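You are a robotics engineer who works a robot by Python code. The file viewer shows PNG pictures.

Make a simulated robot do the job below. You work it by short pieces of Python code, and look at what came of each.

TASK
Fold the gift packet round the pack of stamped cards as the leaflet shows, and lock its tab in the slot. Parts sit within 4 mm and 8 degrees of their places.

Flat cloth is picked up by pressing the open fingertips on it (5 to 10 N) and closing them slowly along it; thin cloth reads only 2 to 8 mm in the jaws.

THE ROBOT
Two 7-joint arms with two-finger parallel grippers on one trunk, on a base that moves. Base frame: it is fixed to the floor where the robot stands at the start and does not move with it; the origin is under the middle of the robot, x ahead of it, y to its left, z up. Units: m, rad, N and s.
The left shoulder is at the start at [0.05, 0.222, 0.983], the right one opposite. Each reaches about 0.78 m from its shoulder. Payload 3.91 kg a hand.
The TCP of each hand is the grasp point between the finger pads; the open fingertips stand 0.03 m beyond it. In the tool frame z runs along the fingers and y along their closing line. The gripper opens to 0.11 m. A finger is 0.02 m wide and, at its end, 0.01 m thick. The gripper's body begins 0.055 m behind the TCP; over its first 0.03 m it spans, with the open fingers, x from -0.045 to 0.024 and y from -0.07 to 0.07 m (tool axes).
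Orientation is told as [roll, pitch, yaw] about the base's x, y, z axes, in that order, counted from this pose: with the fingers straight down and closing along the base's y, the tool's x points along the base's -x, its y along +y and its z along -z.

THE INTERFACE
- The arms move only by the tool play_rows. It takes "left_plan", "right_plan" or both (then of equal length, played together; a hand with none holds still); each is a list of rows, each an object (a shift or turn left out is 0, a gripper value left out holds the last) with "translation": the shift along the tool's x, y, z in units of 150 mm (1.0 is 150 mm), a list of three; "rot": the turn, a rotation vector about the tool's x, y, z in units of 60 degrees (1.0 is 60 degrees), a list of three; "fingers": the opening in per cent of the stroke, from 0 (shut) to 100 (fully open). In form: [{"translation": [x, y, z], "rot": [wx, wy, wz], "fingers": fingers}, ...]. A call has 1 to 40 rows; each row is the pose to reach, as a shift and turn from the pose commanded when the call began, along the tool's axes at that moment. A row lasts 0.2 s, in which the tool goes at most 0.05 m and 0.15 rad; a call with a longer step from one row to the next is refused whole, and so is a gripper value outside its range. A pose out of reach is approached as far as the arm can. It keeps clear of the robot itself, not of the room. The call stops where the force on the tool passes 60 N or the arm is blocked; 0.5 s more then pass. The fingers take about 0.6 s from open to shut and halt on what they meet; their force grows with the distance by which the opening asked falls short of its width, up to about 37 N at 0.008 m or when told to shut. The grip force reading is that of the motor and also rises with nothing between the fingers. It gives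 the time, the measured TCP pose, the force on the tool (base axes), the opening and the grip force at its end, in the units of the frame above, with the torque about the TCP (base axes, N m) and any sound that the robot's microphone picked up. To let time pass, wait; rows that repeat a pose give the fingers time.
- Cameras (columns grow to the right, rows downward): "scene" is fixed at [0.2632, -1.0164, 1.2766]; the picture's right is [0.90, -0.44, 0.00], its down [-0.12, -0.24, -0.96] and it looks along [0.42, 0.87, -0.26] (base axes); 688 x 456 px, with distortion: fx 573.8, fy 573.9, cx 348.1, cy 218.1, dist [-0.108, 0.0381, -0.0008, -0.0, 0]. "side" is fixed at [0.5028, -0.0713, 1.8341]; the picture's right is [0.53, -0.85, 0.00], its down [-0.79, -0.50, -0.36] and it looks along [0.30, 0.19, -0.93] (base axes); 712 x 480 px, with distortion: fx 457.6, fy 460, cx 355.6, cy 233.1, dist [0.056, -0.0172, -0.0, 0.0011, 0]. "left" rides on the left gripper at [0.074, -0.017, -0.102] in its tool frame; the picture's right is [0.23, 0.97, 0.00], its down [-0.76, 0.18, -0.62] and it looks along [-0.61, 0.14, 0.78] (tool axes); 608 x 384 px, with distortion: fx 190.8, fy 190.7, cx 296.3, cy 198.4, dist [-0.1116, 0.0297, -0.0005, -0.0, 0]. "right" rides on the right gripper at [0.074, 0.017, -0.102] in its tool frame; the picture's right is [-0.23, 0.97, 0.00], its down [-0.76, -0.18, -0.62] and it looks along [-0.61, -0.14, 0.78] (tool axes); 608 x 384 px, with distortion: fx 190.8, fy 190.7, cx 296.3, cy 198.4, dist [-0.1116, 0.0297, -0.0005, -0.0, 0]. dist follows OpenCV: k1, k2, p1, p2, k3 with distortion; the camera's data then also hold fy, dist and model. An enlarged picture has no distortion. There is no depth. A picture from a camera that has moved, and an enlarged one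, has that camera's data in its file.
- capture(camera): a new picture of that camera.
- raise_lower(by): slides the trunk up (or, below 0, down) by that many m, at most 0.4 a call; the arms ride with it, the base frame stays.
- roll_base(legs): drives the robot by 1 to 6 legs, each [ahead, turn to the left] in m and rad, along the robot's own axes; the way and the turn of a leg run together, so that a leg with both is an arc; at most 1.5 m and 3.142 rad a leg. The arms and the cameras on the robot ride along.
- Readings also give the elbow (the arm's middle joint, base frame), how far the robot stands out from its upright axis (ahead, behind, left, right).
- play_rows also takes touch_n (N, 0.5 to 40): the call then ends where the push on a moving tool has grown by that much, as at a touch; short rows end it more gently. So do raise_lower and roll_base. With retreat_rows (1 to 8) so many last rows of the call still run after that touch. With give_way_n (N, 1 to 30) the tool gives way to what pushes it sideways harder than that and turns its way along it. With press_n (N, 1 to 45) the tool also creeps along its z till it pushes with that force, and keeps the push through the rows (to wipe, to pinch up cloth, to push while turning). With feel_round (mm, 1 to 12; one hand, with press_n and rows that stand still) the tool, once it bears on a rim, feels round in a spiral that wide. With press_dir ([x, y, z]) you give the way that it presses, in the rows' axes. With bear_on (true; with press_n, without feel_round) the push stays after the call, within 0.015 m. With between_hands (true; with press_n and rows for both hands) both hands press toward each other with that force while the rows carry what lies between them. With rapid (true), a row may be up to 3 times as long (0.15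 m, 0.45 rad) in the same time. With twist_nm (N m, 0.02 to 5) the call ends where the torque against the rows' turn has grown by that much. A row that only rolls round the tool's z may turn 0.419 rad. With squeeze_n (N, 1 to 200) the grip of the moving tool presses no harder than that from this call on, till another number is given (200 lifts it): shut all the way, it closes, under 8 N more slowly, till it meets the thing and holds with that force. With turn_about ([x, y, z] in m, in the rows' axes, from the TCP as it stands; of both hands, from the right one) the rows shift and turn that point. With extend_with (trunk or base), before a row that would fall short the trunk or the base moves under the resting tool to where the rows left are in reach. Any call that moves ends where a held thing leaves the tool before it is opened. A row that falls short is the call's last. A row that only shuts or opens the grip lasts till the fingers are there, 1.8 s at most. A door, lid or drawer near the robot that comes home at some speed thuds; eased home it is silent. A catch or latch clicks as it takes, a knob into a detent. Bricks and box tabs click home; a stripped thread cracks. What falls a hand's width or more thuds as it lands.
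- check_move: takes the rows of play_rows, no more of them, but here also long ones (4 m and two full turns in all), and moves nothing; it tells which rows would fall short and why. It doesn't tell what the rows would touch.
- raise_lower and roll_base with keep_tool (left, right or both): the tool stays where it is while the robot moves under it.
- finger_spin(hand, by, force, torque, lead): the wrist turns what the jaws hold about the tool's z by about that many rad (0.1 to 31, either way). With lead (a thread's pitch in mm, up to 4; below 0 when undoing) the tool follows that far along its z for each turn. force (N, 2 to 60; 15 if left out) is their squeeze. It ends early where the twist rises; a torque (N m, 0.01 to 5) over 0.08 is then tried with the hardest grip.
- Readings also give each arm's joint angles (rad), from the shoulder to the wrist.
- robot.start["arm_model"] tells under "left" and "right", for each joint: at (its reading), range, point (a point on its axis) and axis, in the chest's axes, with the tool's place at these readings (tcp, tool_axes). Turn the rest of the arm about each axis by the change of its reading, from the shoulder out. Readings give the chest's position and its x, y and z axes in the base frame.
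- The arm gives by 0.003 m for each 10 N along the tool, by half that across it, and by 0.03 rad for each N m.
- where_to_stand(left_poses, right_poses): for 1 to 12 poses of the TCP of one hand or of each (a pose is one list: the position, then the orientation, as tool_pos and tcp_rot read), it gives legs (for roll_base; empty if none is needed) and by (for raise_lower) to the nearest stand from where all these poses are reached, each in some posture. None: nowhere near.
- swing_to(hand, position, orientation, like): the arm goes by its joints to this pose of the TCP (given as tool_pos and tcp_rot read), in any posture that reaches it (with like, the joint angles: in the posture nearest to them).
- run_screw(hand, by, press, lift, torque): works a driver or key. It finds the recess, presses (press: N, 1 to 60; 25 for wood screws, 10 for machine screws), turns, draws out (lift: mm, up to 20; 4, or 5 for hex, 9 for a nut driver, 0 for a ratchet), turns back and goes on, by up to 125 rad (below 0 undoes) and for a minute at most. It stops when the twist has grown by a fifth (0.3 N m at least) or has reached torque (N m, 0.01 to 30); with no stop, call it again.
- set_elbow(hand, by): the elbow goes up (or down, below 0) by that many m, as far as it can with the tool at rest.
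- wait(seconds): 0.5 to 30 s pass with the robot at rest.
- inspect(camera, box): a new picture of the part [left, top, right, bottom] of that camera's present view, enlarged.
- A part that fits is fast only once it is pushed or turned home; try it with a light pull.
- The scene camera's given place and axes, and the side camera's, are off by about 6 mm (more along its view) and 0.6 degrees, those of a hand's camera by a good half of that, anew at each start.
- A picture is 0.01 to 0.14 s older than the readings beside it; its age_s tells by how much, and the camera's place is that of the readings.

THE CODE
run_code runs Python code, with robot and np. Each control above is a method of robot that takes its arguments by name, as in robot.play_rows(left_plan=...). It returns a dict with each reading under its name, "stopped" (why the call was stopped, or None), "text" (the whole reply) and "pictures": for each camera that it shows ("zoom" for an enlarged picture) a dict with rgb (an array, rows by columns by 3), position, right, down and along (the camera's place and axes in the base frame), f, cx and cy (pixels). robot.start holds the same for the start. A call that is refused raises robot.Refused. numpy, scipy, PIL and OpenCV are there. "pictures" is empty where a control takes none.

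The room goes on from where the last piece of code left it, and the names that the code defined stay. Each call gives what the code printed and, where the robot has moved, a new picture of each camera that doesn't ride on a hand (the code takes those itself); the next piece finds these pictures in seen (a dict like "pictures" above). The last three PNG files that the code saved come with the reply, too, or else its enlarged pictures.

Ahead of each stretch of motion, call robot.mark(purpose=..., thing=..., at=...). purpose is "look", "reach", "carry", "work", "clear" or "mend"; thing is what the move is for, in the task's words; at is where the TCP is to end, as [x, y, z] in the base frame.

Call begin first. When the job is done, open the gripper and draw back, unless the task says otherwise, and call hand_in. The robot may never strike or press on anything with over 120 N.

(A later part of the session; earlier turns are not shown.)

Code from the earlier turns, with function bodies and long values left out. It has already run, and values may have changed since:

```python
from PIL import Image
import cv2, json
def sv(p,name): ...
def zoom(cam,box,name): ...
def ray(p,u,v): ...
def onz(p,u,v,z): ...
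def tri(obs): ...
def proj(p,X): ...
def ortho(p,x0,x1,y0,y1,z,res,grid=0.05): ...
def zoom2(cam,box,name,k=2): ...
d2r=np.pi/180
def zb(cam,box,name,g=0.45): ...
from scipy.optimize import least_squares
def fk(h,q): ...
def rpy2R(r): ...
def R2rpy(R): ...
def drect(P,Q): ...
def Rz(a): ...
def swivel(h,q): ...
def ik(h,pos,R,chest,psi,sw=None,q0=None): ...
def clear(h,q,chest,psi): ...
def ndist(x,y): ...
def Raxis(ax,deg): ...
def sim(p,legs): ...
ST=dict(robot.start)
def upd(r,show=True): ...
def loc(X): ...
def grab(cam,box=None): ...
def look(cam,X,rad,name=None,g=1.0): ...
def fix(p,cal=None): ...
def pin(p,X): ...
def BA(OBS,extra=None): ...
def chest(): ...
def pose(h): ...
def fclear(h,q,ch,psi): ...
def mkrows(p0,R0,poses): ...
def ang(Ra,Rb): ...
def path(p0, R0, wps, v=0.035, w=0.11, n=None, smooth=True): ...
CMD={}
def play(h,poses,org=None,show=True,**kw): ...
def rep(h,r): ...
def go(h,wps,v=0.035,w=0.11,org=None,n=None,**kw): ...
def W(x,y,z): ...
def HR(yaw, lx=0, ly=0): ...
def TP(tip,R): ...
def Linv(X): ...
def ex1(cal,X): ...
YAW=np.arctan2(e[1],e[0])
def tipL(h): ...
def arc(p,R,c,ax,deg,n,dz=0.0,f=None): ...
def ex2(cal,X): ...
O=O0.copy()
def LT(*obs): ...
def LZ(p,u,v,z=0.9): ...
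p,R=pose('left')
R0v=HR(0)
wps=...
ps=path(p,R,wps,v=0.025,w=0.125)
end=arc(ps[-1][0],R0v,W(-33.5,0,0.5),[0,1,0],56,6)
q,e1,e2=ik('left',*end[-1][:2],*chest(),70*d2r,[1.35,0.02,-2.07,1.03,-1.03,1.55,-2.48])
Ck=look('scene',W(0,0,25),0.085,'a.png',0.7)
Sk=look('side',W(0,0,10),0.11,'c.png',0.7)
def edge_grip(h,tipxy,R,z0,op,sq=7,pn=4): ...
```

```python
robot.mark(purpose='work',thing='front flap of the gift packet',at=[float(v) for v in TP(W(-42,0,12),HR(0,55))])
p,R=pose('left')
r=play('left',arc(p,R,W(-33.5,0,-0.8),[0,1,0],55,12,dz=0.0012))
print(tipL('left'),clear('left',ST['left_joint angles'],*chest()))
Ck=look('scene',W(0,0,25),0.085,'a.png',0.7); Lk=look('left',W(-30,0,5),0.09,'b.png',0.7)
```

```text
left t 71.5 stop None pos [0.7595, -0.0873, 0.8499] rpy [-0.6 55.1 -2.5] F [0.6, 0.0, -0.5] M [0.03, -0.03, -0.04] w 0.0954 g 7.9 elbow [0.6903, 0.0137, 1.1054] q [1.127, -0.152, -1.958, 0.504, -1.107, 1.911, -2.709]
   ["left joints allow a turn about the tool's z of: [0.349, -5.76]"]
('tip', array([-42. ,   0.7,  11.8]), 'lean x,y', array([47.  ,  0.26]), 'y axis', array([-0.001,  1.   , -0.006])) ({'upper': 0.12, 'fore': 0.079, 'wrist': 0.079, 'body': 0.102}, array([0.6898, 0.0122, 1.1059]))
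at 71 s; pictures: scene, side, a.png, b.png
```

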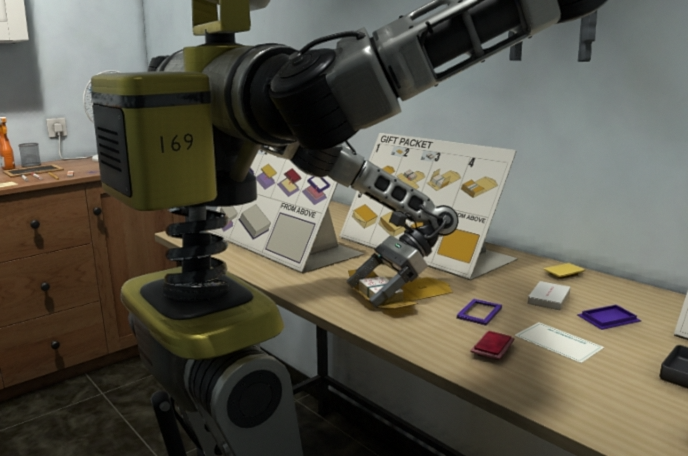

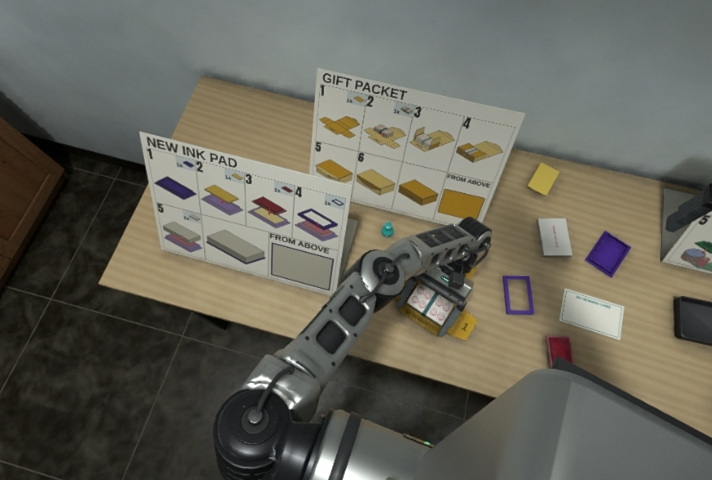

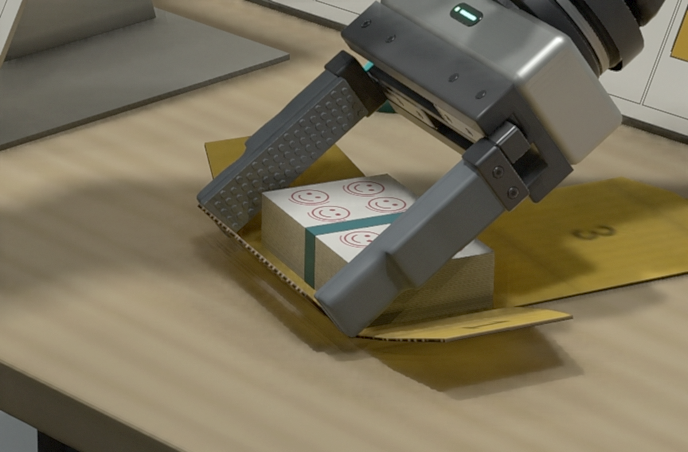

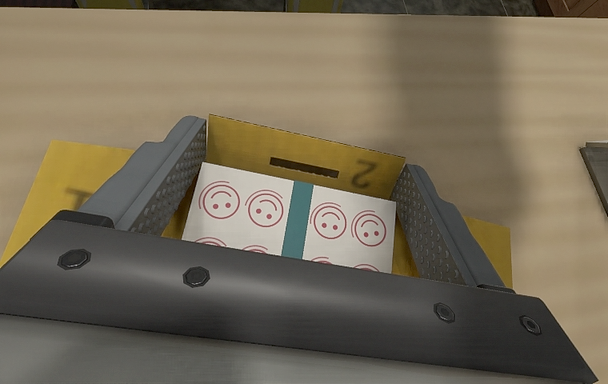

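```python
def handpts(h,p,R,op=0.0):
    g=lambda a,b,n:np.linspace(a,b,n)
    P=[[x,y,z] for x in(-0.024,0,0.024) for y in g(-0.058,0.058,9) for z in g(-0.055,-0.12,5)]
    P+=[[-0.047,y,z] for y in(-0.02,0,0.02) for z in(-0.06,-0.085,-0.11)]
    P+=[[0.042*np.cos(a),0.042*np.sin(a),z] for a in g(0,6.28,13) for z in g(-0.12,-0.23,7)]
    cy=-0.017 if h=='left' else 0.017
    P+=[[0.08+x,cy+y,-0.11+z] for x in(-0.018,0,0.018) for y in(-0.016,0,0.016) for z in(-0.018,0,0.018)]+[[0.05,cy*0.7,-0.125]]
    P+=[[x,s*(op/2+y),z] for x in(-0.01,0.01) for s in(-1,1) for y in(0,0.01) for z in g(0.03,0.005,4)]
    P+=[[x,s*(op/2+y),z] for x in(-0.011,0.011) for s in(-1,1) for y in(0,0.016) for z in g(0.003,-0.07,8)]
    return np.array(P)@R.T+p
from scipy.spatial import cKDTree
def hh(L,Rr,ol=0,orr=0): return round(float(cKDTree(handpts('left',*L[:2],ol)).query(handpts('right',*Rr[:2],orr))[0].min()),3)
def sweep_pose(side,Au,Az,lam,lx=0,x=2,y0=0):
    R=HR(90*side,lx,side*lam); u=Au+10*np.cos(lam*d2r); z=Az-10*np.sin(lam*d2r)
    return TP(W(x,y0+side*u,z),R),R
SW=[(112,12,18),(100,12,18),(92,26,22),(76,39,28),(58,41,33),(44,41,37),(33,42,40),(20,42,40),(11,39,40)]
Rhold=HR(90,-12,28); Phold=TP(W(0,24,29),Rhold)
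for a in SW: 
    pr=sweep_pose(-1,*a); q,e1,e2=ik('right',*pr,*chest(),70*d2r,[1.4,0.4,-2,1.8,-1.8,1,0]); print(a,hh((Phold,Rhold),pr,0,0.016),q.round(2),round(e1+e2,4))
for s in (65,80,95):
    q,e1,e2=ik('left',Phold,Rhold,*chest(),s*d2r,[1.4,0.5,-2,1.7,-1.5,.7,-.6]); print(q.round(2),clear('left',q,*chest()))
SWL=[(112,13,15),(100,13,15),(92,27,18),(76,40,22),(58,42,27),(44,42,31),(33,42,34),(20,42,36),(12,39,36)]
for a in SWL:
    pl=sweep_pose(1,*a,lx=-15); q,e1,e2=ik('left',*pl,*chest(),80*d2r,[1.4,0.5,-2,1.7,-1.5,.7,-.6]); print(a,hh(pl,pr,0,0.016),q.round(2),clear('left',q,*chest())[0])
```

```text
(112, 12, 18) 0.069 [ 1.47  0.61 -2.19  1.99 -2.08  0.7   0.27] 0.0
(100, 12, 18) 0.057 [ 1.47  0.57 -2.19  1.97 -2.07  0.7   0.29] 0.0
(92, 26, 22) 0.054 [ 1.49  0.6  -2.18  2.   -2.09  0.64  0.31] 0.0
(76, 39, 28) 0.052 [ 1.49  0.62 -2.19  2.02 -2.14  0.55  0.35] 0.0
(58, 41, 33) 0.047 [ 1.47  0.6  -2.19  1.99 -2.23  0.46  0.41] 0.0
(44, 41, 37) 0.043 [ 1.45  0.59 -2.19  1.97 -2.33  0.38  0.5 ] 0.0
(33, 42, 40) 0.04 [ 1.43  0.58 -2.19  1.95 -2.43  0.33  0.58] 0.0
(20, 42, 40) 0.028 [ 1.43  0.53 -2.19  1.92 -2.44  0.34  0.62] 0.0
(11, 39, 40) 0.018 [ 1.43  0.49 -2.19  1.9  -2.45  0.34  0.65] 0.0
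[ 1.53  0.66 -2.24  1.9  -1.78  0.4  -0.54] ({'upper': 0.154, 'fore': 0.055, 'wrist': 0.057, 'body': 0.078}, array([0.6239, 0.2377, 1.2156]))
[ 1.29  0.77 -1.93  1.9  -1.84  0.61 -0.65] ({'upper': 0.151, 'fore': 0.054, 'wrist': 0.057, 'body': 0.078}, array([0.593 , 0.2535, 1.1681]))
[ 1.    0.8  -1.56  1.9  -1.91  0.82 -0.75] ({'upper': 0.152, 'fore': 0.054, 'wrist': 0.057, 'body': 0.078}, array([0.5617, 0.2541, 1.1183]))
(112, 13, 15) 0.087 [ 1.22  0.92 -1.85  1.9  -2.01  0.76 -0.7 ] {'upper': 0.178, 'fore': 0.025, 'wrist': 0.002, 'body': 0.007}
(100, 13, 15) 0.076 [ 1.24  0.89 -1.87  1.91 -2.04  0.76 -0.65] {'upper': 0.172, 'fore': 0.031, 'wrist': 0.013, 'body': 0.018}
(92, 27, 18) 0.071 [ 1.26  0.91 -1.87  1.93 -1.97  0.74 -0.68] {'upper': 0.177, 'fore': 0.034, 'wrist': 0.017, 'body': 0.022}
(76, 40, 22) 0.063 [ 1.29  0.91 -1.88  1.94 -1.9   0.69 -0.71] {'upper': 0.178, 'fore': 0.039, 'wrist': 0.026, 'body': 0.032}
(58, 42, 27) 0.059 [ 1.27  0.9  -1.87  1.93 -1.82  0.62 -0.78] {'upper': 0.175, 'fore': 0.036, 'wrist': 0.029, 'body': 0.039}
(44, 42, 31) 0.054 [ 1.25  0.89 -1.87  1.91 -1.74  0.56 -0.84] {'upper': 0.172, 'fore': 0.032, 'wrist': 0.029, 'body': 0.044}
(33, 42, 34) 0.043 [ 1.23  0.87 -1.87  1.89 -1.67  0.52 -0.9 ] {'upper': 0.169, 'fore': 0.03, 'wrist': 0.029, 'body': 0.05}
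(20, 42, 36) 0.03 [ 1.23  0.85 -1.88  1.88 -1.65  0.48 -0.91] {'upper': 0.164, 'fore': 0.033, 'wrist': 0.033, 'body': 0.06}
(12, 39, 36) 0.022 [ 1.23  0.83 -1.9   1.88 -1.69  0.47 -0.86] {'upper': 0.159, 'fore': 0.037, 'wrist': 0.037, 'body': 0.067}
at 71 s; pictures: none, as the robot has not moved
```

```python
p,R=pose('left'); d=Rz(YAW)@np.array([-0.014,-0.035,0])
robot.mark(purpose='carry',thing='gift packet',at=[float(v) for v in p+d])
r=go('left',[(p+d+[0,0,0.0003],R,None)],n=6)
p2,R2=pose('left'); O[:2]+=(p2-p)[:2]
robot.mark(purpose='clear',thing='front flap of the gift packet',at=list(p2))
r=play('left',[(p2,R2,0.109)],show=False)
Ck=look('scene',W(30,0,15),0.09,'a.png',0.7); Lk=look('left',W(-30,0,5),0.09,'b.png',0.7); Sk=look('side',W(20,0,10),0.13,'c.png',0.7)
```

```text
left t 73.1 stop None pos [0.7424, -0.1223, 0.8498] rpy [-0.6 54.9 -2.3] F [-0.4, 1.9, -0.2] M [0.02, -0.02, 0.02] w 0.0954 g 6.9 elbow [0.6894, 0.0081, 1.1019] q [1.119, -0.169, -1.937, 0.599, -1.091, 1.868, -2.595]
   ["left joints allow a turn about the tool's z of: [0.349, -5.76]"]
at 74 s; pictures: scene, side, a.png, b.png, c.png
```

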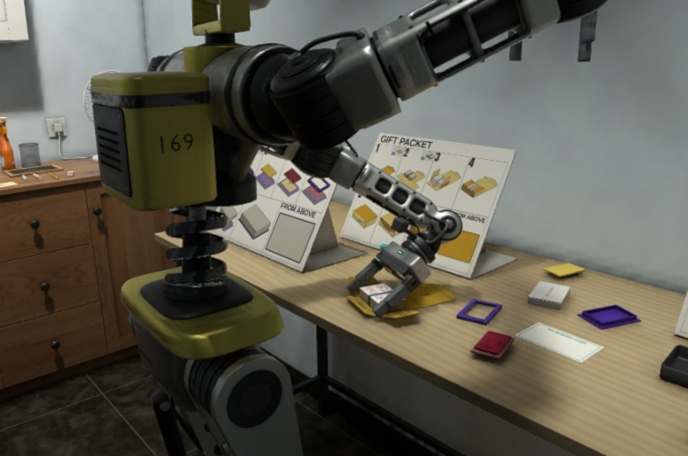

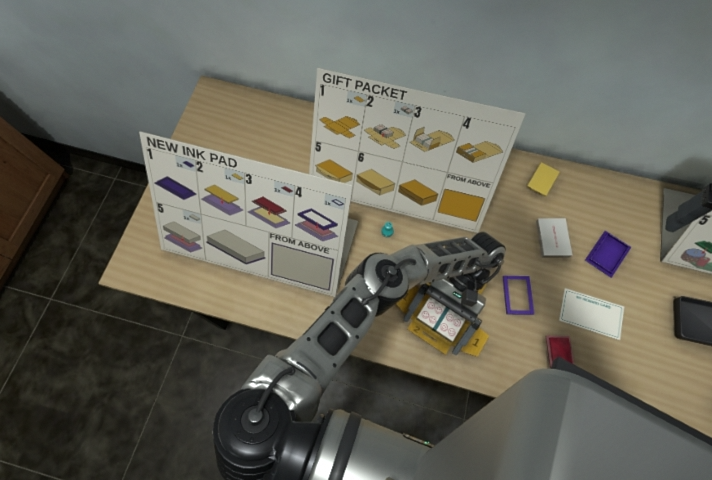

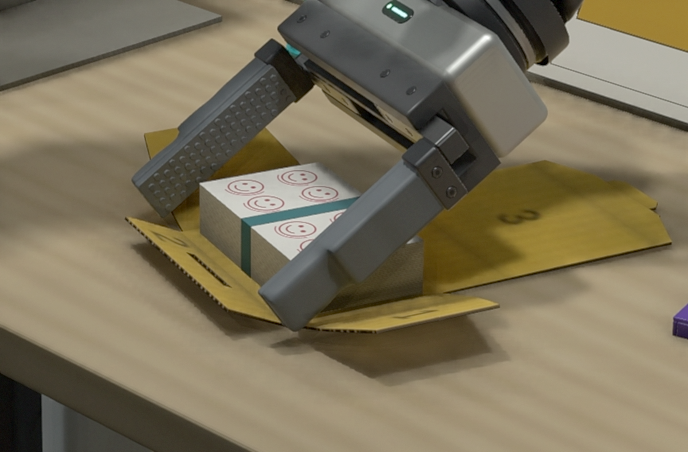

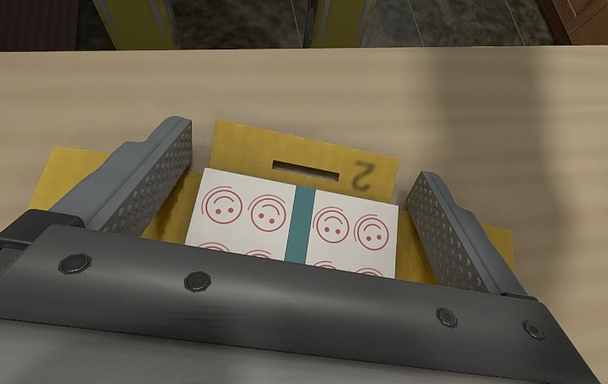

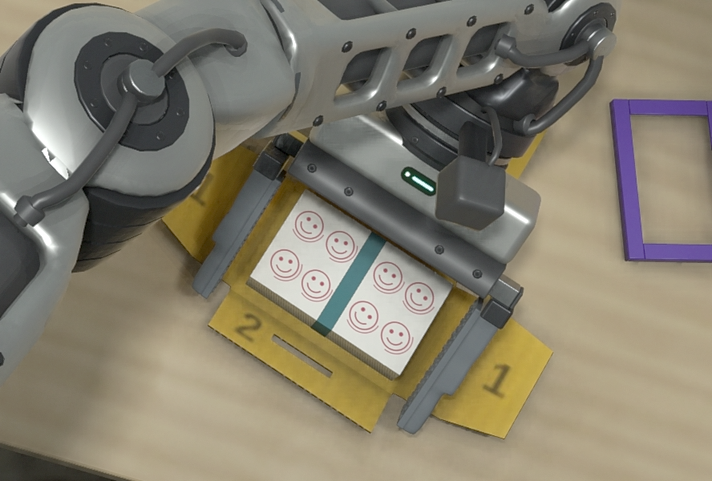

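```python
def chain(u0,Ls,angs):
    pts=[np.array([u0,0.5])]; a=0
    for L,t in zip(Ls,angs):
        a+=t*d2r; pts.append(pts[-1]+L*np.array([np.cos(a),np.sin(a)]))
    return pts
def model(s):
    N={}
    for nm,sg in(('L',1),('R',-1)):
        c=chain(48.3,[27,31.5],[s[nm+'1'],s[nm+'2']])
        for k,(pt,hw) in zip(('h','k','t'),zip(c,(32.8,32.8,25.6))):
            N[nm+k+'F']=[-hw,sg*pt[0],pt[1]]; N[nm+k+'B']=[hw,sg*pt[0],pt[1]]
    c=chain(33.5,[8.2,5.2,13.8],[s['F'],0,0])
    for k,pt,hw in zip(('h','s0','s1','t'),c,(47.9,17.5,17.5,47.9)):
        N['F'+k+'L']=[-pt[0],hw,pt[1]]; N['F'+k+'R']=[-pt[0],-hw,pt[1]]
    c=chain(33.5,[28.8,68.7,8,9,0,3.5,3.5],[s['B1'],s['B2'],s['B3'],0,s['B4'],0,0])
    for k,pt,hw in zip(('h','k','l','c','e','a','m','t'),c,(47.9,47.9,47.9,47.9,24,15.75,15.75,12.3)):
        N['B'+k+'L']=[pt[0],hw,pt[1]]; N['B'+k+'R']=[pt[0],-hw,pt[1]]
    Q=Rz(s['pa']*d2r)
    for k,(a,b) in {'FL':(-1,1),'FR':(-1,-1),'BL':(1,1),'BR':(1,-1)}.items():
        for kk,z in(('P',22.6),('p',0.9)): N[kk+k]=Q@np.array([27.5*a,44*b,z])+[s['px'],s['py'],0]
    Q=Rz(s['a']*d2r)
    return {k:Q@np.array(v)+[s['x'],s['y'],0] for k,v in N.items()}
EDG=[['LhF','LkF','LtF','LtB','LkB','LhB','LhF'],['LkF','LkB'],['RhF','RkF','RtF','RtB','RkB','RhB','RhF'],['RkF','RkB'],['FhL','FtL','FtR','FhR','FhL'],['Fs0L','Fs1L','Fs1R','Fs0R','Fs0L'],
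['BhL','BkL','BlL','BcL','BeL','BaL','BmL','BtL','BtR','BmR','BaR','BeR','BcR','BlR','BkR','BhR','BhL'],['BkL','BkR'],['BlL','BlR'],['BaL','BaR'],['PFL','PFR','PBR','PBL','PFL']]
MS=dict(x=0,y=0,a=0,L1=21,L2=0,R1=20,R2=0,F=28,B1=0,B2=0,B3=0,B4=0,px=0,py=0,pa=0)
def fit(obs,free):
    ps={id(o[1]):fix(o[1]) for o in obs}
    def f(v):
        s=dict(MS); s.update(zip(free,v)); N=model(s); r=[]
        for k,p,u,w in obs:
            X=W(*N[k]); q=ps[id(p)]; r+=list((pin(q,X)-[u,w])*np.linalg.norm(X-q['position'])/q['f']*1000)
        return np.array(r+[0.01*(a-MS[k]) for k,a in zip(free,v)])
    s=least_squares(f,[MS[k] for k in free]); MS.update(zip(free,s.x))
    print({k:round(float(MS[k]),1) for k in free},'res mm',np.round(np.linalg.norm(s.fun[:2*len(obs)].reshape(-1,2),axis=1),1))
def over(p,name,g=0.7,k=1.5):
    im=cv2.resize((255*(p['rgb']/255.)**g).astype(np.uint8),None,fx=k,fy=k,interpolation=cv2.INTER_CUBIC); q=fix(p); N=model(MS)
    for e in EDG:
        uv=np.array([(pin(q,W(*N[n]))+0.5)*k-0.5 for n in e]); cv2.polylines(im,[np.round(uv*16).astype(np.int32)],False,(0,80,255),1,cv2.LINE_AA,4)
    Image.fromarray(im).save(name)
def recenter():
    global O,YAW
    c=W(MS['x'],MS['y'],0); O[:2]=c[:2]; YAW+=MS['a']*d2r; MS.update(x=0,y=0,a=0); print('O',O[:2],'yaw',YAW/d2r)
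fit([('FtL',Ck,125,218),('FtR',Ck,226,307),('RtF',Ck,377,330),('RtB',Ck,499,306),('BcR',Ck,671,242),('BcL',Ck,547,160),('LtF',Ck,144,135),('PFL',Ck,199,183),('PBL',Ck,316,163),
('FtL',Sk,208,324),('FtR',Sk,371,432),('RtF',Sk,504,438),('RtB',Sk,553,352),('LtF',Sk,161,222),('PFL',Sk,249,276),('PFR',Sk,400,376),('PBR',Sk,451,287),('PBL',Sk,304,189),
('FtR',Lk,217,120),('FtL',Lk,399,159),('PFR',Lk,204.5,168),('PFL',Lk,398,206),('RtF',Lk,55,147)],['x','y','a','L1','R1','F','px','py','pa'])
recenter(); over(Ck,'a.png'); over(Sk,'b.png')
```

```text
{'x': 2.4, 'y': -0.7, 'a': 0.4, 'L1': 24.7, 'R1': 20.4, 'F': 25.6, 'px': -0.5, 'py': -0.3, 'pa': -0.5} res mm [0.4 1.3 0.2 0.5 2.  3.1 1.8 0.8 0.9 1.6 1.4 1.1 0.6 6.  0.8 0.2 1.7 0.6 0.8 0.6 1.2 0.8 0.1]
O [ 0.7621 -0.1245] yaw -1.637170467654036
at 74 s; pictures: a.png, b.png
```

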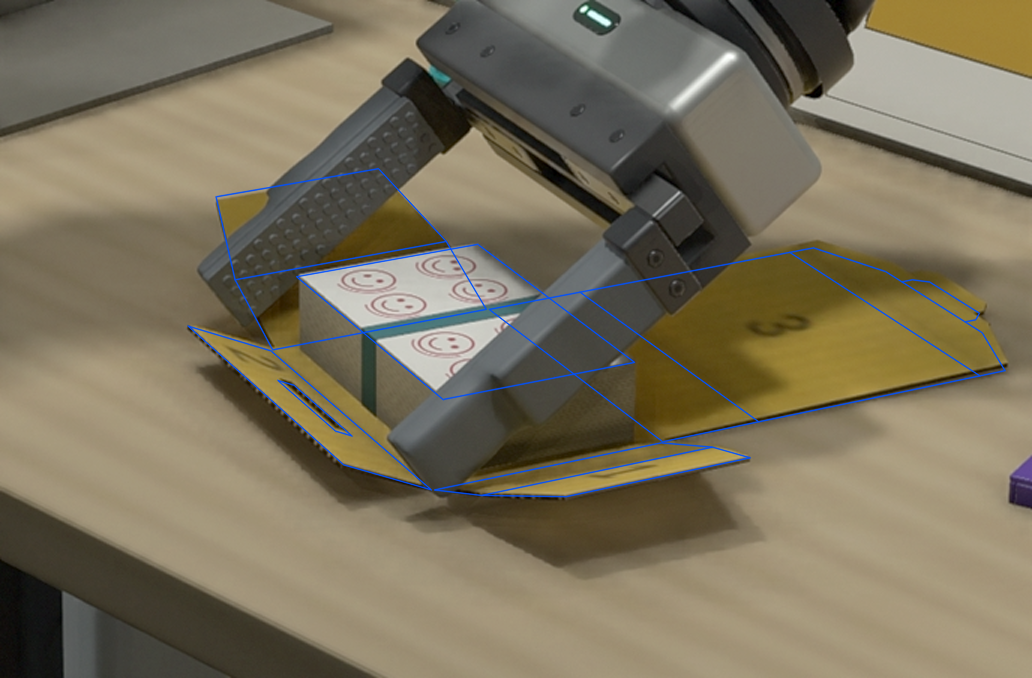

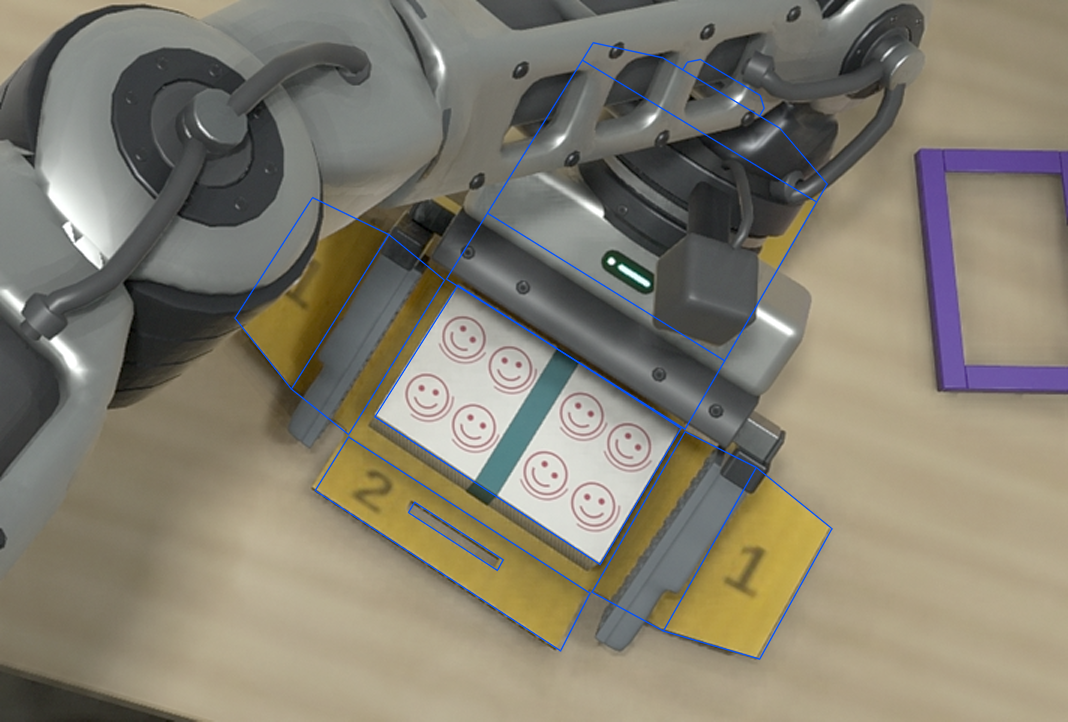

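```python
def play2(PL,PR,orgL=None,orgR=None,**kw):
    oL=orgL or pose('left'); oR=orgR or pose('right')
    r=upd(robot.play_rows(left_plan=mkrows(*oL,PL),right_plan=mkrows(*oR,PR),**kw),False)
    CMD['left']=PL[-1][:2]; CMD['right']=PR[-1][:2]; rep('left',r); rep('right',r); return r
def tp(x,y,z,yaw,lx=0,ly=0,f=None):
    R=HR(yaw,lx,ly); return (TP(W(x,y,z),R),R,f)
def maxstep(o,ps):
    Q=[o]+list(ps); return max(np.linalg.norm(a[0]-b[0]) for a,b in zip(Q,Q[1:])),max(ang(a[1],b[1]) for a,b in zip(Q,Q[1:]))
n=19
PL=path(*pose('left'),[tp(-34,0,36,3,45,0,0.109),tp(-10,10,48,40,15,10,0.05),tp(0,24,42,85,-10,26,0.0),tp(0,24,35,90,-12,28,0.0)],v=0.03,w=0.12,n=n)
s0=sweep_pose(-1,*SW[0],x=0)
PR=path(*pose('right'),[tp(10,-140,90,-80,0,-15,0.016),(s0[0]+Rz(YAW)@[0,-0.004,0.006],s0[1],0.016)],v=0.04,w=0.12,n=n)
print(maxstep(pose('left'),PL),maxstep(pose('right'),PR),min(hh(a,b,0.05,0.02) for a,b in zip(PL,PR)))
print(robot.check_move(left_plan=mkrows(*pose('left'),PL),right_plan=mkrows(*pose('right'),PR))['text'])
```

```text
(np.float64(0.010715914127815166), np.float64(0.12160157845752693)) (np.float64(0.029298713460628498), np.float64(0.11910472716507599)) 0.06
every row is in reach
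at 74 s; pictures: scene, side
```

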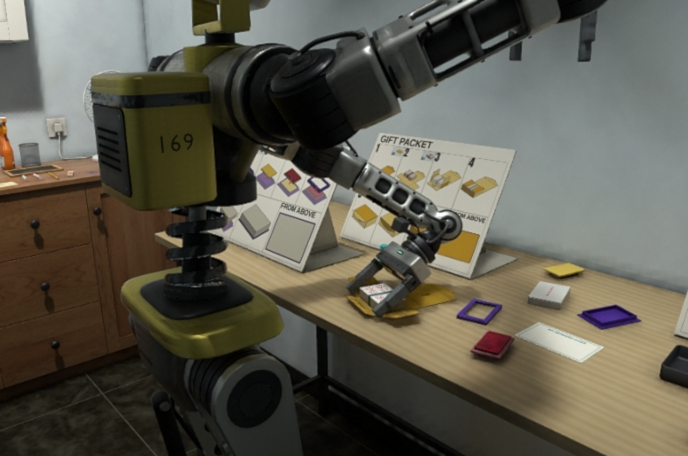

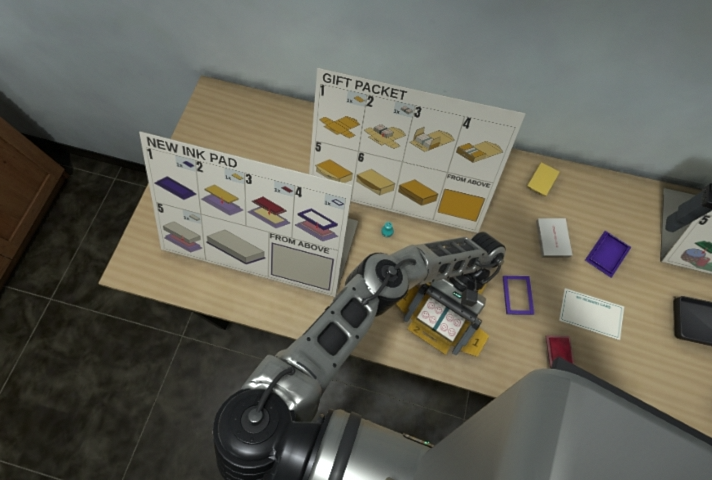

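```python
robot.mark(purpose='reach',thing='pack of stamped cards and right side flap',at=[float(v) for v in PR[-1][0]])
r=play2(PL,PR,squeeze_n=15)
Rdown=lambda R:[float(v) for v in R.T@np.array([0,0,-1.])]
p,R=pose('left')
r=play('left',[(p+[0,0,-0.0015*k],R,None) for k in range(1,9)],touch_n=3); print(tipL('left'))
p,R=pose('left')
r=play('left',[(p,R,None)]*3,press_n=6,press_dir=Rdown(R),bear_on=True); print(tipL('left'),tipL('right'))
Ck=look('scene',W(0,-20,25),0.08,'a.png',0.7); Rk=look('right',W(0,-90,10),0.07,'b.png',0.7); Lk=look('left',W(0,-40,15),0.08,'c.png',0.7)
```

```text
left t 78.0 stop None pos [0.7568, -0.0854, 0.8826] rpy [-12.8  27.7  85.4] F [-0.3, -0.3, -0.6] M [-0.01, -0.01, 0.01] w 0.0334 g 0.1 elbow [0.6138, 0.2385, 1.1799] q [1.347, 0.674, -2.005, 1.962, -1.997, 0.599, -0.382]
   ["left joints allow a turn about the tool's z of: [3.491, -3.665]", "right joints allow a turn about the tool's z of: [3.142, -3.491]"]
right t 78.0 stop None pos [0.7589, -0.2584, 0.8625] rpy [  0.3  18.2 -91.3] F [0.4, 0.9, -0.4] M [-0.02, 0.01, -0.03] w 0.0298 g 0.0 elbow [0.7721, -0.5593, 1.1968] q [1.433, 0.78, -2.178, 2.107, -2.152, 0.731, 0.218]
   ["left joints allow a turn about the tool's z of: [3.491, -3.665]", "right joints allow a turn about the tool's z of: [3.142, -3.491]"]
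left t 79.7 stop stopped in row 6 (left hand): the force on the tool changed by as much as was asked; the commanded pose now lies on the row's line, as far along as the tool got pos [0.7589, -0.0858, 0.8772] rpy [-12.9  27.7  85.3] F [0.0, 0.0, -0.4] M [0.02, -0.01, 0.03] w 0.0 g 14.2 elbow [0.6167, 0.2344, 1.1755] q [1.358, 0.663, -2.03, 1.957, -2.007, 0.579, -0.365]
   ["left joints allow a turn about the tool's z of: [3.491, -4.363]", "stopped in row 6 (left hand): the force on the tool changed by as much as was asked; the commanded pose now lies on the row's line, as far along as the tool got"]
('tip', array([ 1.7, 24.7, 30.4]), 'lean x,y', array([-11.36,  26.59]), 'y axis', array([-0.979, -0.051, -0.198]))
left t 80.5 stop None pos [0.7584, -0.085, 0.8752] rpy [-13.1  27.8  85.3] F [-1.1, 1.5, 7.1] M [-0.01, 0.07, 0.01] w 0.0 g 14.4 elbow [0.6165, 0.2355, 1.1755] q [1.353, 0.663, -2.028, 1.951, -2.011, 0.574, -0.37]
   ["left joints allow a turn about the tool's z of: [3.491, -4.363]"]
('tip', array([ 1.2, 25.4, 28.5]), 'lean x,y', array([-11.58,  26.68]), 'y axis', array([-0.978, -0.053, -0.201])) ('tip', array([   0.8, -124.5,   14.2]), 'lean x,y', array([ -0.17, -17.86]), 'y axis', array([1.   , 0.005, 0.005]))
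at 81 s; pictures: scene, side, a.png, b.png, c.png
```

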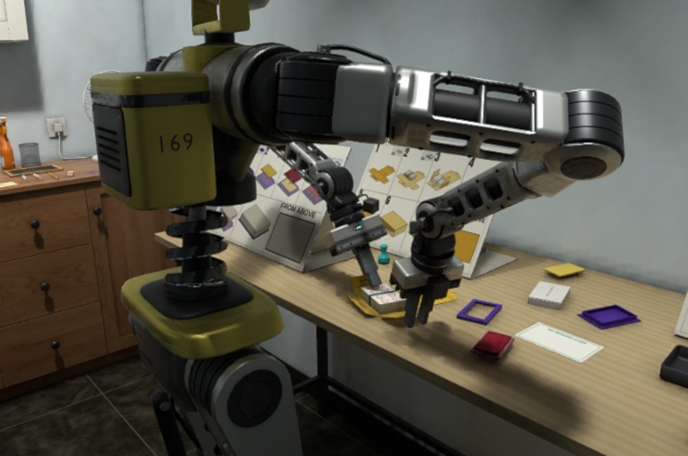

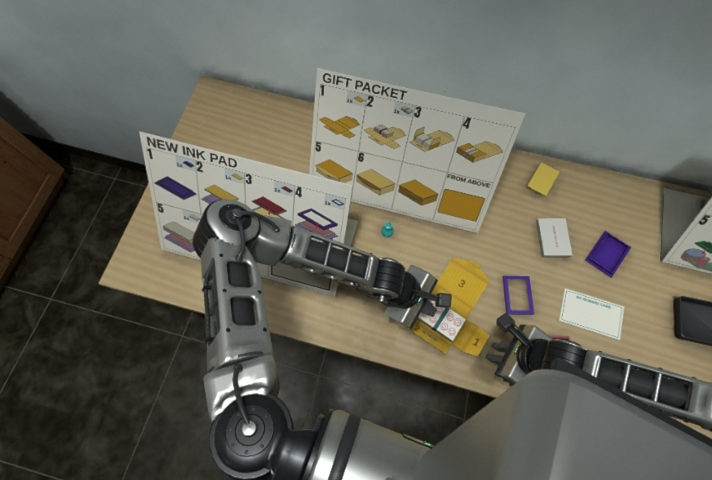

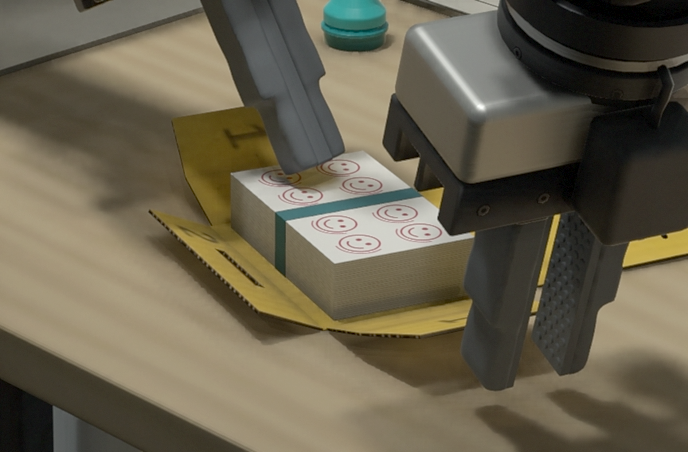

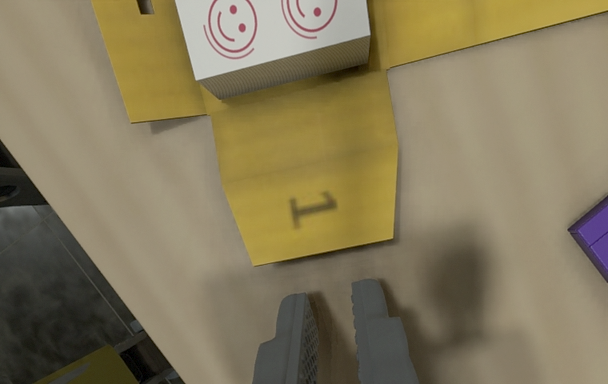

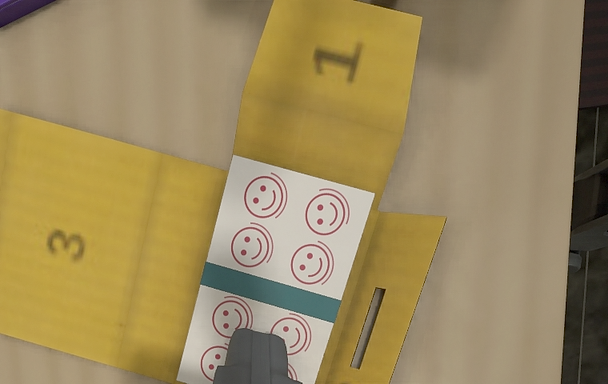

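```python
SW1=[(111,12,18),(100,12,18),(91,26,22),(76,38,28),(58,41,32),(46,40,34)]
wp=[(*sweep_pose(-1,*a,x=0),None) for a in SW1]
robot.mark(purpose='work',thing='right side flap of the gift packet',at=[float(v) for v in wp[-1][0]])
ps=path(*pose('right'),wp,v=0.009,w=0.06); print(len(ps))
r=play('right',ps+[ps[-1]]*2); print(tipL('right'),tipL('left'),r['left_contact_force'])
Ck=look('scene',W(0,-20,25),0.08,'a.png',0.7); Rk=look('right',W(0,-30,20),0.07,'b.png',0.7); Lk=look('left',W(0,-30,15),0.08,'c.png',0.7)
```

```text
11
right t 83.2 stop None pos [0.7595, -0.196, 0.881] rpy [  0.1  33.9 -91.6] F [0.3, -1.2, 0.3] M [-0.01, -0.01, 0.01] w 0.0162 g 0.1 elbow [0.7702, -0.5565, 1.1745] q [1.326, 0.759, -2.054, 2.073, -2.255, 0.536, 0.276]
   ["right joints allow a turn about the tool's z of: [4.014, -4.189]"]
('tip', array([ -0.5, -54.8,  35.2]), 'lean x,y', array([ -0.01, -31.92]), 'y axis', array([1.   , 0.001, 0.001])) ('tip', array([ 1.2, 25.5, 28.4]), 'lean x,y', array([-11.47,  26.69]), 'y axis', array([-0.979, -0.052, -0.199])) [-0.9, 1.4, 5.7]
at 83 s; pictures: scene, side, a.png, b.png, c.png
```

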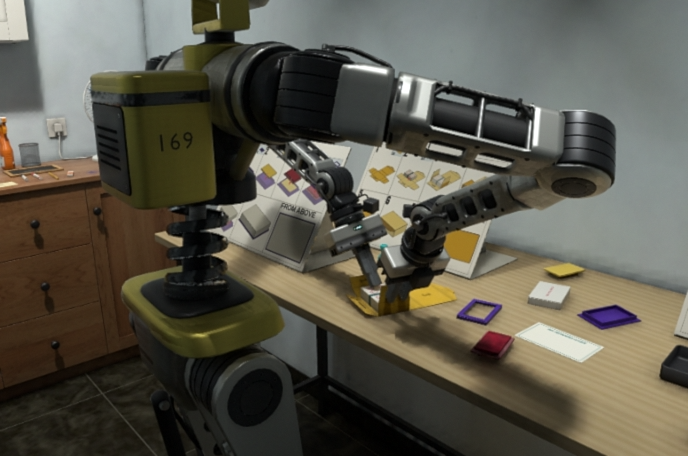

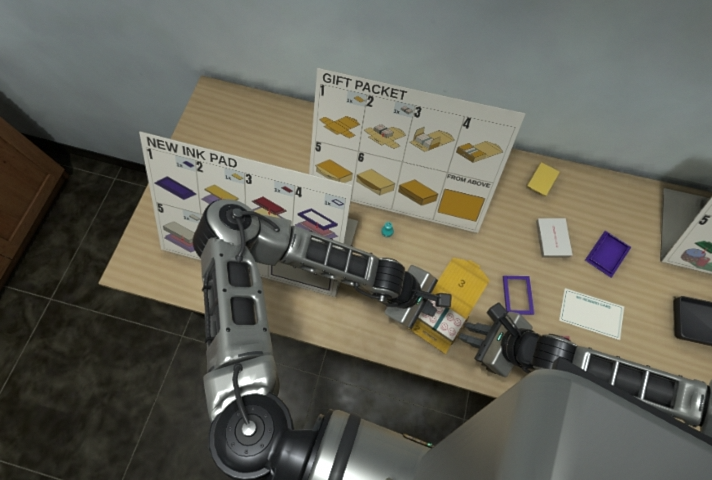

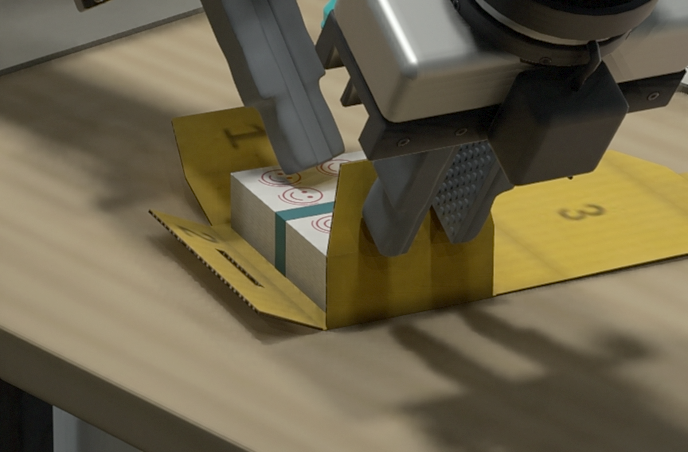

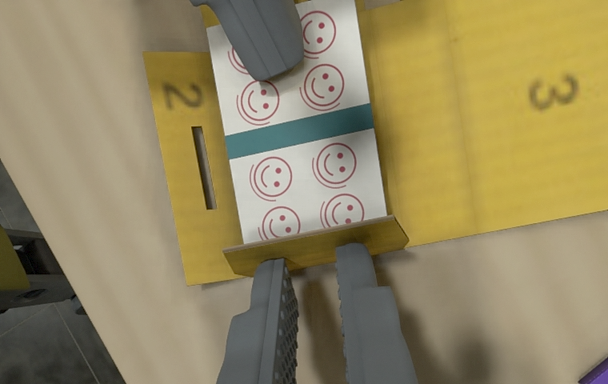

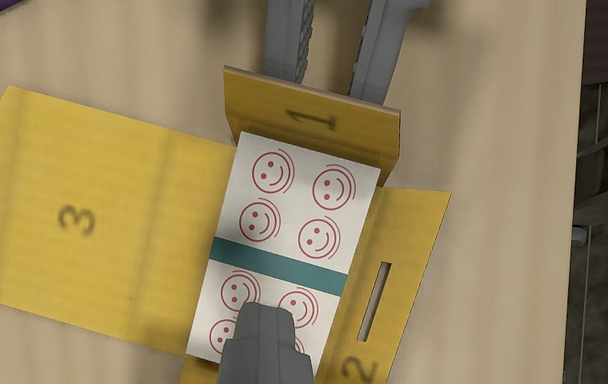

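```python
r=upd(robot.wait(seconds=1.5),False); rep('right',r); rep('left',r)
fit([('RtF',Ck,340,164),('RhF',Ck,326,328),('RhB',Ck,493,296),('RtB',Lk,225,67),('RtF',Lk,401,111),('RtF',Rk,223,251),('RtB',Rk,396,217),('RkB',Rk,409,245),('LtF',Ck,172,118),('FtL',Ck,149,210),('FtR',Lk,451,193),('FtR',Rk,188,285),('FtL',Rk,144,52),('PBR',Lk,241,131),('PFR',Lk,381,168),('PFL',Ck,231,172)],['x','y','a','R1','R2','L1','F','px','py','pa'])
for a in SWL:
    pl=sweep_pose(1,*a,lx=-8,x=0); q,e1,e2=ik('left',*pl,*chest(),80*d2r,[1.4,0.5,-2,1.7,-1.5,.7,-.6]); print(a,hh(pl,pose('right'),0,0.016),q.round(2),clear('left',q,*chest())[0])
```

```text
right t 84.7 stop None pos [0.7593, -0.1962, 0.8809] rpy [  0.2  33.9 -91.7] F [0.1, 0.3, 0.2] M [0.01, 0.01, 0.01] w 0.0162 g 0.0 elbow [0.7702, -0.5565, 1.1745] q [1.326, 0.759, -2.054, 2.073, -2.255, 0.536, 0.276]
left t 84.7 stop None pos [0.7584, -0.0849, 0.8752] rpy [-13.1  27.8  85.3] F [-0.2, 2.0, 5.7] M [0.0, 0.02, -0.01] w 0.0 g 13.8 elbow [0.619, 0.2366, 1.1775] q [1.349, 0.661, -2.03, 1.948, -2.012, 0.572, -0.37]
{'x': 2.4, 'y': -0.2, 'a': -0.8, 'R1': 84.7, 'R2': 16.4, 'L1': 23.0, 'F': 22.6, 'px': -0.4, 'py': -0.9, 'pa': -0.3} res mm [1.7 1.1 0.8 0.3 0.5 0.7 1.5 0.1 0.4 1.1 0.3 1.2 1.3 0.1 0.3 0.9]
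(112, 13, 15) 0.107 [ 1.28  0.81 -1.9   1.89 -1.92  0.84 -0.63] {'upper': 0.16, 'fore': 0.046, 'wrist': 0.037, 'body': 0.043}
(100, 13, 15) 0.095 [ 1.29  0.77 -1.92  1.9  -1.94  0.84 -0.58] {'upper': 0.155, 'fore': 0.053, 'wrist': 0.049, 'body': 0.054}
(92, 27, 18) 0.09 [ 1.31  0.79 -1.92  1.92 -1.88  0.81 -0.61] {'upper': 0.159, 'fore': 0.056, 'wrist': 0.052, 'body': 0.058}
(76, 40, 22) 0.082 [ 1.33  0.79 -1.92  1.93 -1.81  0.77 -0.64] {'upper': 0.16, 'fore': 0.06, 'wrist': 0.059, 'body': 0.067}
(58, 42, 27) 0.077 [ 1.32  0.78 -1.92  1.92 -1.74  0.69 -0.69] {'upper': 0.157, 'fore': 0.057, 'wrist': 0.059, 'body': 0.074}
(44, 42, 31) 0.074 [ 1.3   0.77 -1.92  1.9  -1.68  0.62 -0.75] {'upper': 0.155, 'fore': 0.054, 'wrist': 0.057, 'body': 0.08}
(33, 42, 34) 0.071 [ 1.28  0.76 -1.92  1.88 -1.62  0.58 -0.8 ] {'upper': 0.152, 'fore': 0.053, 'wrist': 0.056, 'body': 0.086}
(20, 42, 36) 0.063 [ 1.28  0.74 -1.93  1.87 -1.6   0.54 -0.81] {'upper': 0.147, 'fore': 0.055, 'wrist': 0.06, 'body': 0.095}
(12, 39, 36) 0.055 [ 1.28  0.71 -1.94  1.87 -1.63  0.53 -0.77] {'upper': 0.143, 'fore': 0.058, 'wrist': 0.066, 'body': 0.102}
at 85 s; pictures: scene, side
```

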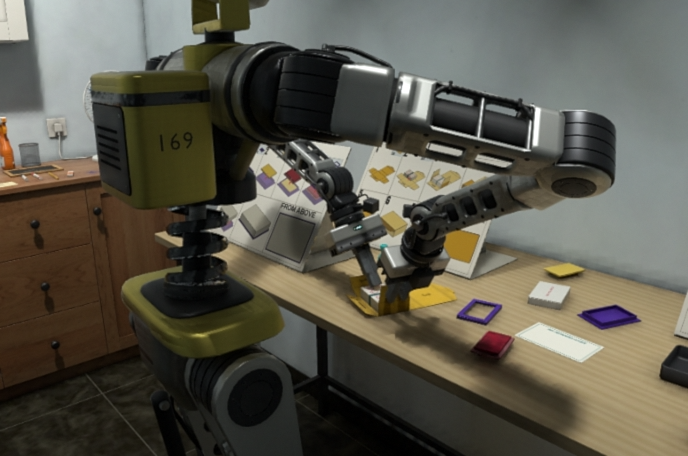

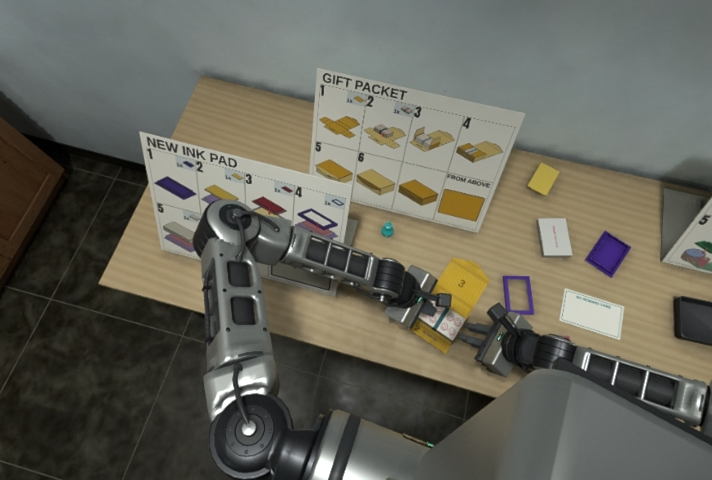

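```python
recenter()
SW2=[(111,13,15),(99,13,15),(90,28,20),(76,39,26),(58,41,31),(46,40,34)]
pre=[tp(0,28,38,90,-8,26,0.016),tp(0,100,40,90,0,17,0.016),tp(0,124,30,90,0,15,0.016),(*sweep_pose(1,114,14,15,x=0),0.016)]
for a in pre[1:]+[sweep_pose(1,*a,x=0) for a in SW2]:
    q,e1,e2=ik('left',a[0],a[1],*chest(),80*d2r,ST['left_joint angles']); print(min(clear('left',q,*chest())[0].values()),end=' ')
robot.mark(purpose='reach',thing='left side flap of the gift packet',at=[float(v) for v in pre[-1][0]])
r=go('left',pre,v=0.02,w=0.08); print(tipL('left'))
wp=[(*sweep_pose(1,*a,x=0),None) for a in SW2]
robot.mark(purpose='work',thing='left side flap of the gift packet',at=[float(v) for v in wp[-1][0]])
r=go('left',wp,v=0.009,w=0.06); print(tipL('left'))
Ck=look('scene',W(0,0,25),0.08,'a.png',0.7); Rk=look('right',W(0,0,20),0.08,'b.png',0.7); Lk=look('left',W(0,0,20),0.08,'c.png',0.7)
```

```text
O [ 0.7645 -0.1248] yaw -2.4693953991311752
0.049 0.035 0.028 0.03 0.037 0.035 0.03 0.029 0.028 left t 86.9 stop None pos [0.7705, 0.0061, 0.8579] rpy [ 0.1 14.8 87.4] F [-0.1, 0.8, -0.2] M [-0.03, -0.03, 0.0] w 0.016 g 0.1 elbow [0.6213, 0.2377, 1.2013] q [1.47, 0.677, -2.11, 1.765, -1.574, 0.806, -0.794]
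   ["left joints allow a turn about the tool's z of: [2.094, -3.84]"]
('tip', array([  0.3, 123.3,   8. ]), 'lean x,y', array([ 0.15, 14.67]), 'y axis', array([-1.   ,  0.003,  0.002]))
left t 89.2 stop None pos [0.7679, -0.0544, 0.8818] rpy [ 0.3 34.1 87.6] F [0.3, 0.2, -0.5] M [0.01, 0.02, 0.01] w 0.016 g 0.0 elbow [0.6045, 0.2417, 1.1716] q [1.333, 0.712, -1.932, 1.756, -1.295, 0.714, -1.049]
   ["left joints allow a turn about the tool's z of: [1.92, -4.712]"]
('tip', array([ 0.2, 53.6, 36.1]), 'lean x,y', array([ 0.24, 32.11]), 'y axis', array([-1.   ,  0.001,  0.004]))
at 89 s; pictures: scene, side, a.png, b.png, c.png
```

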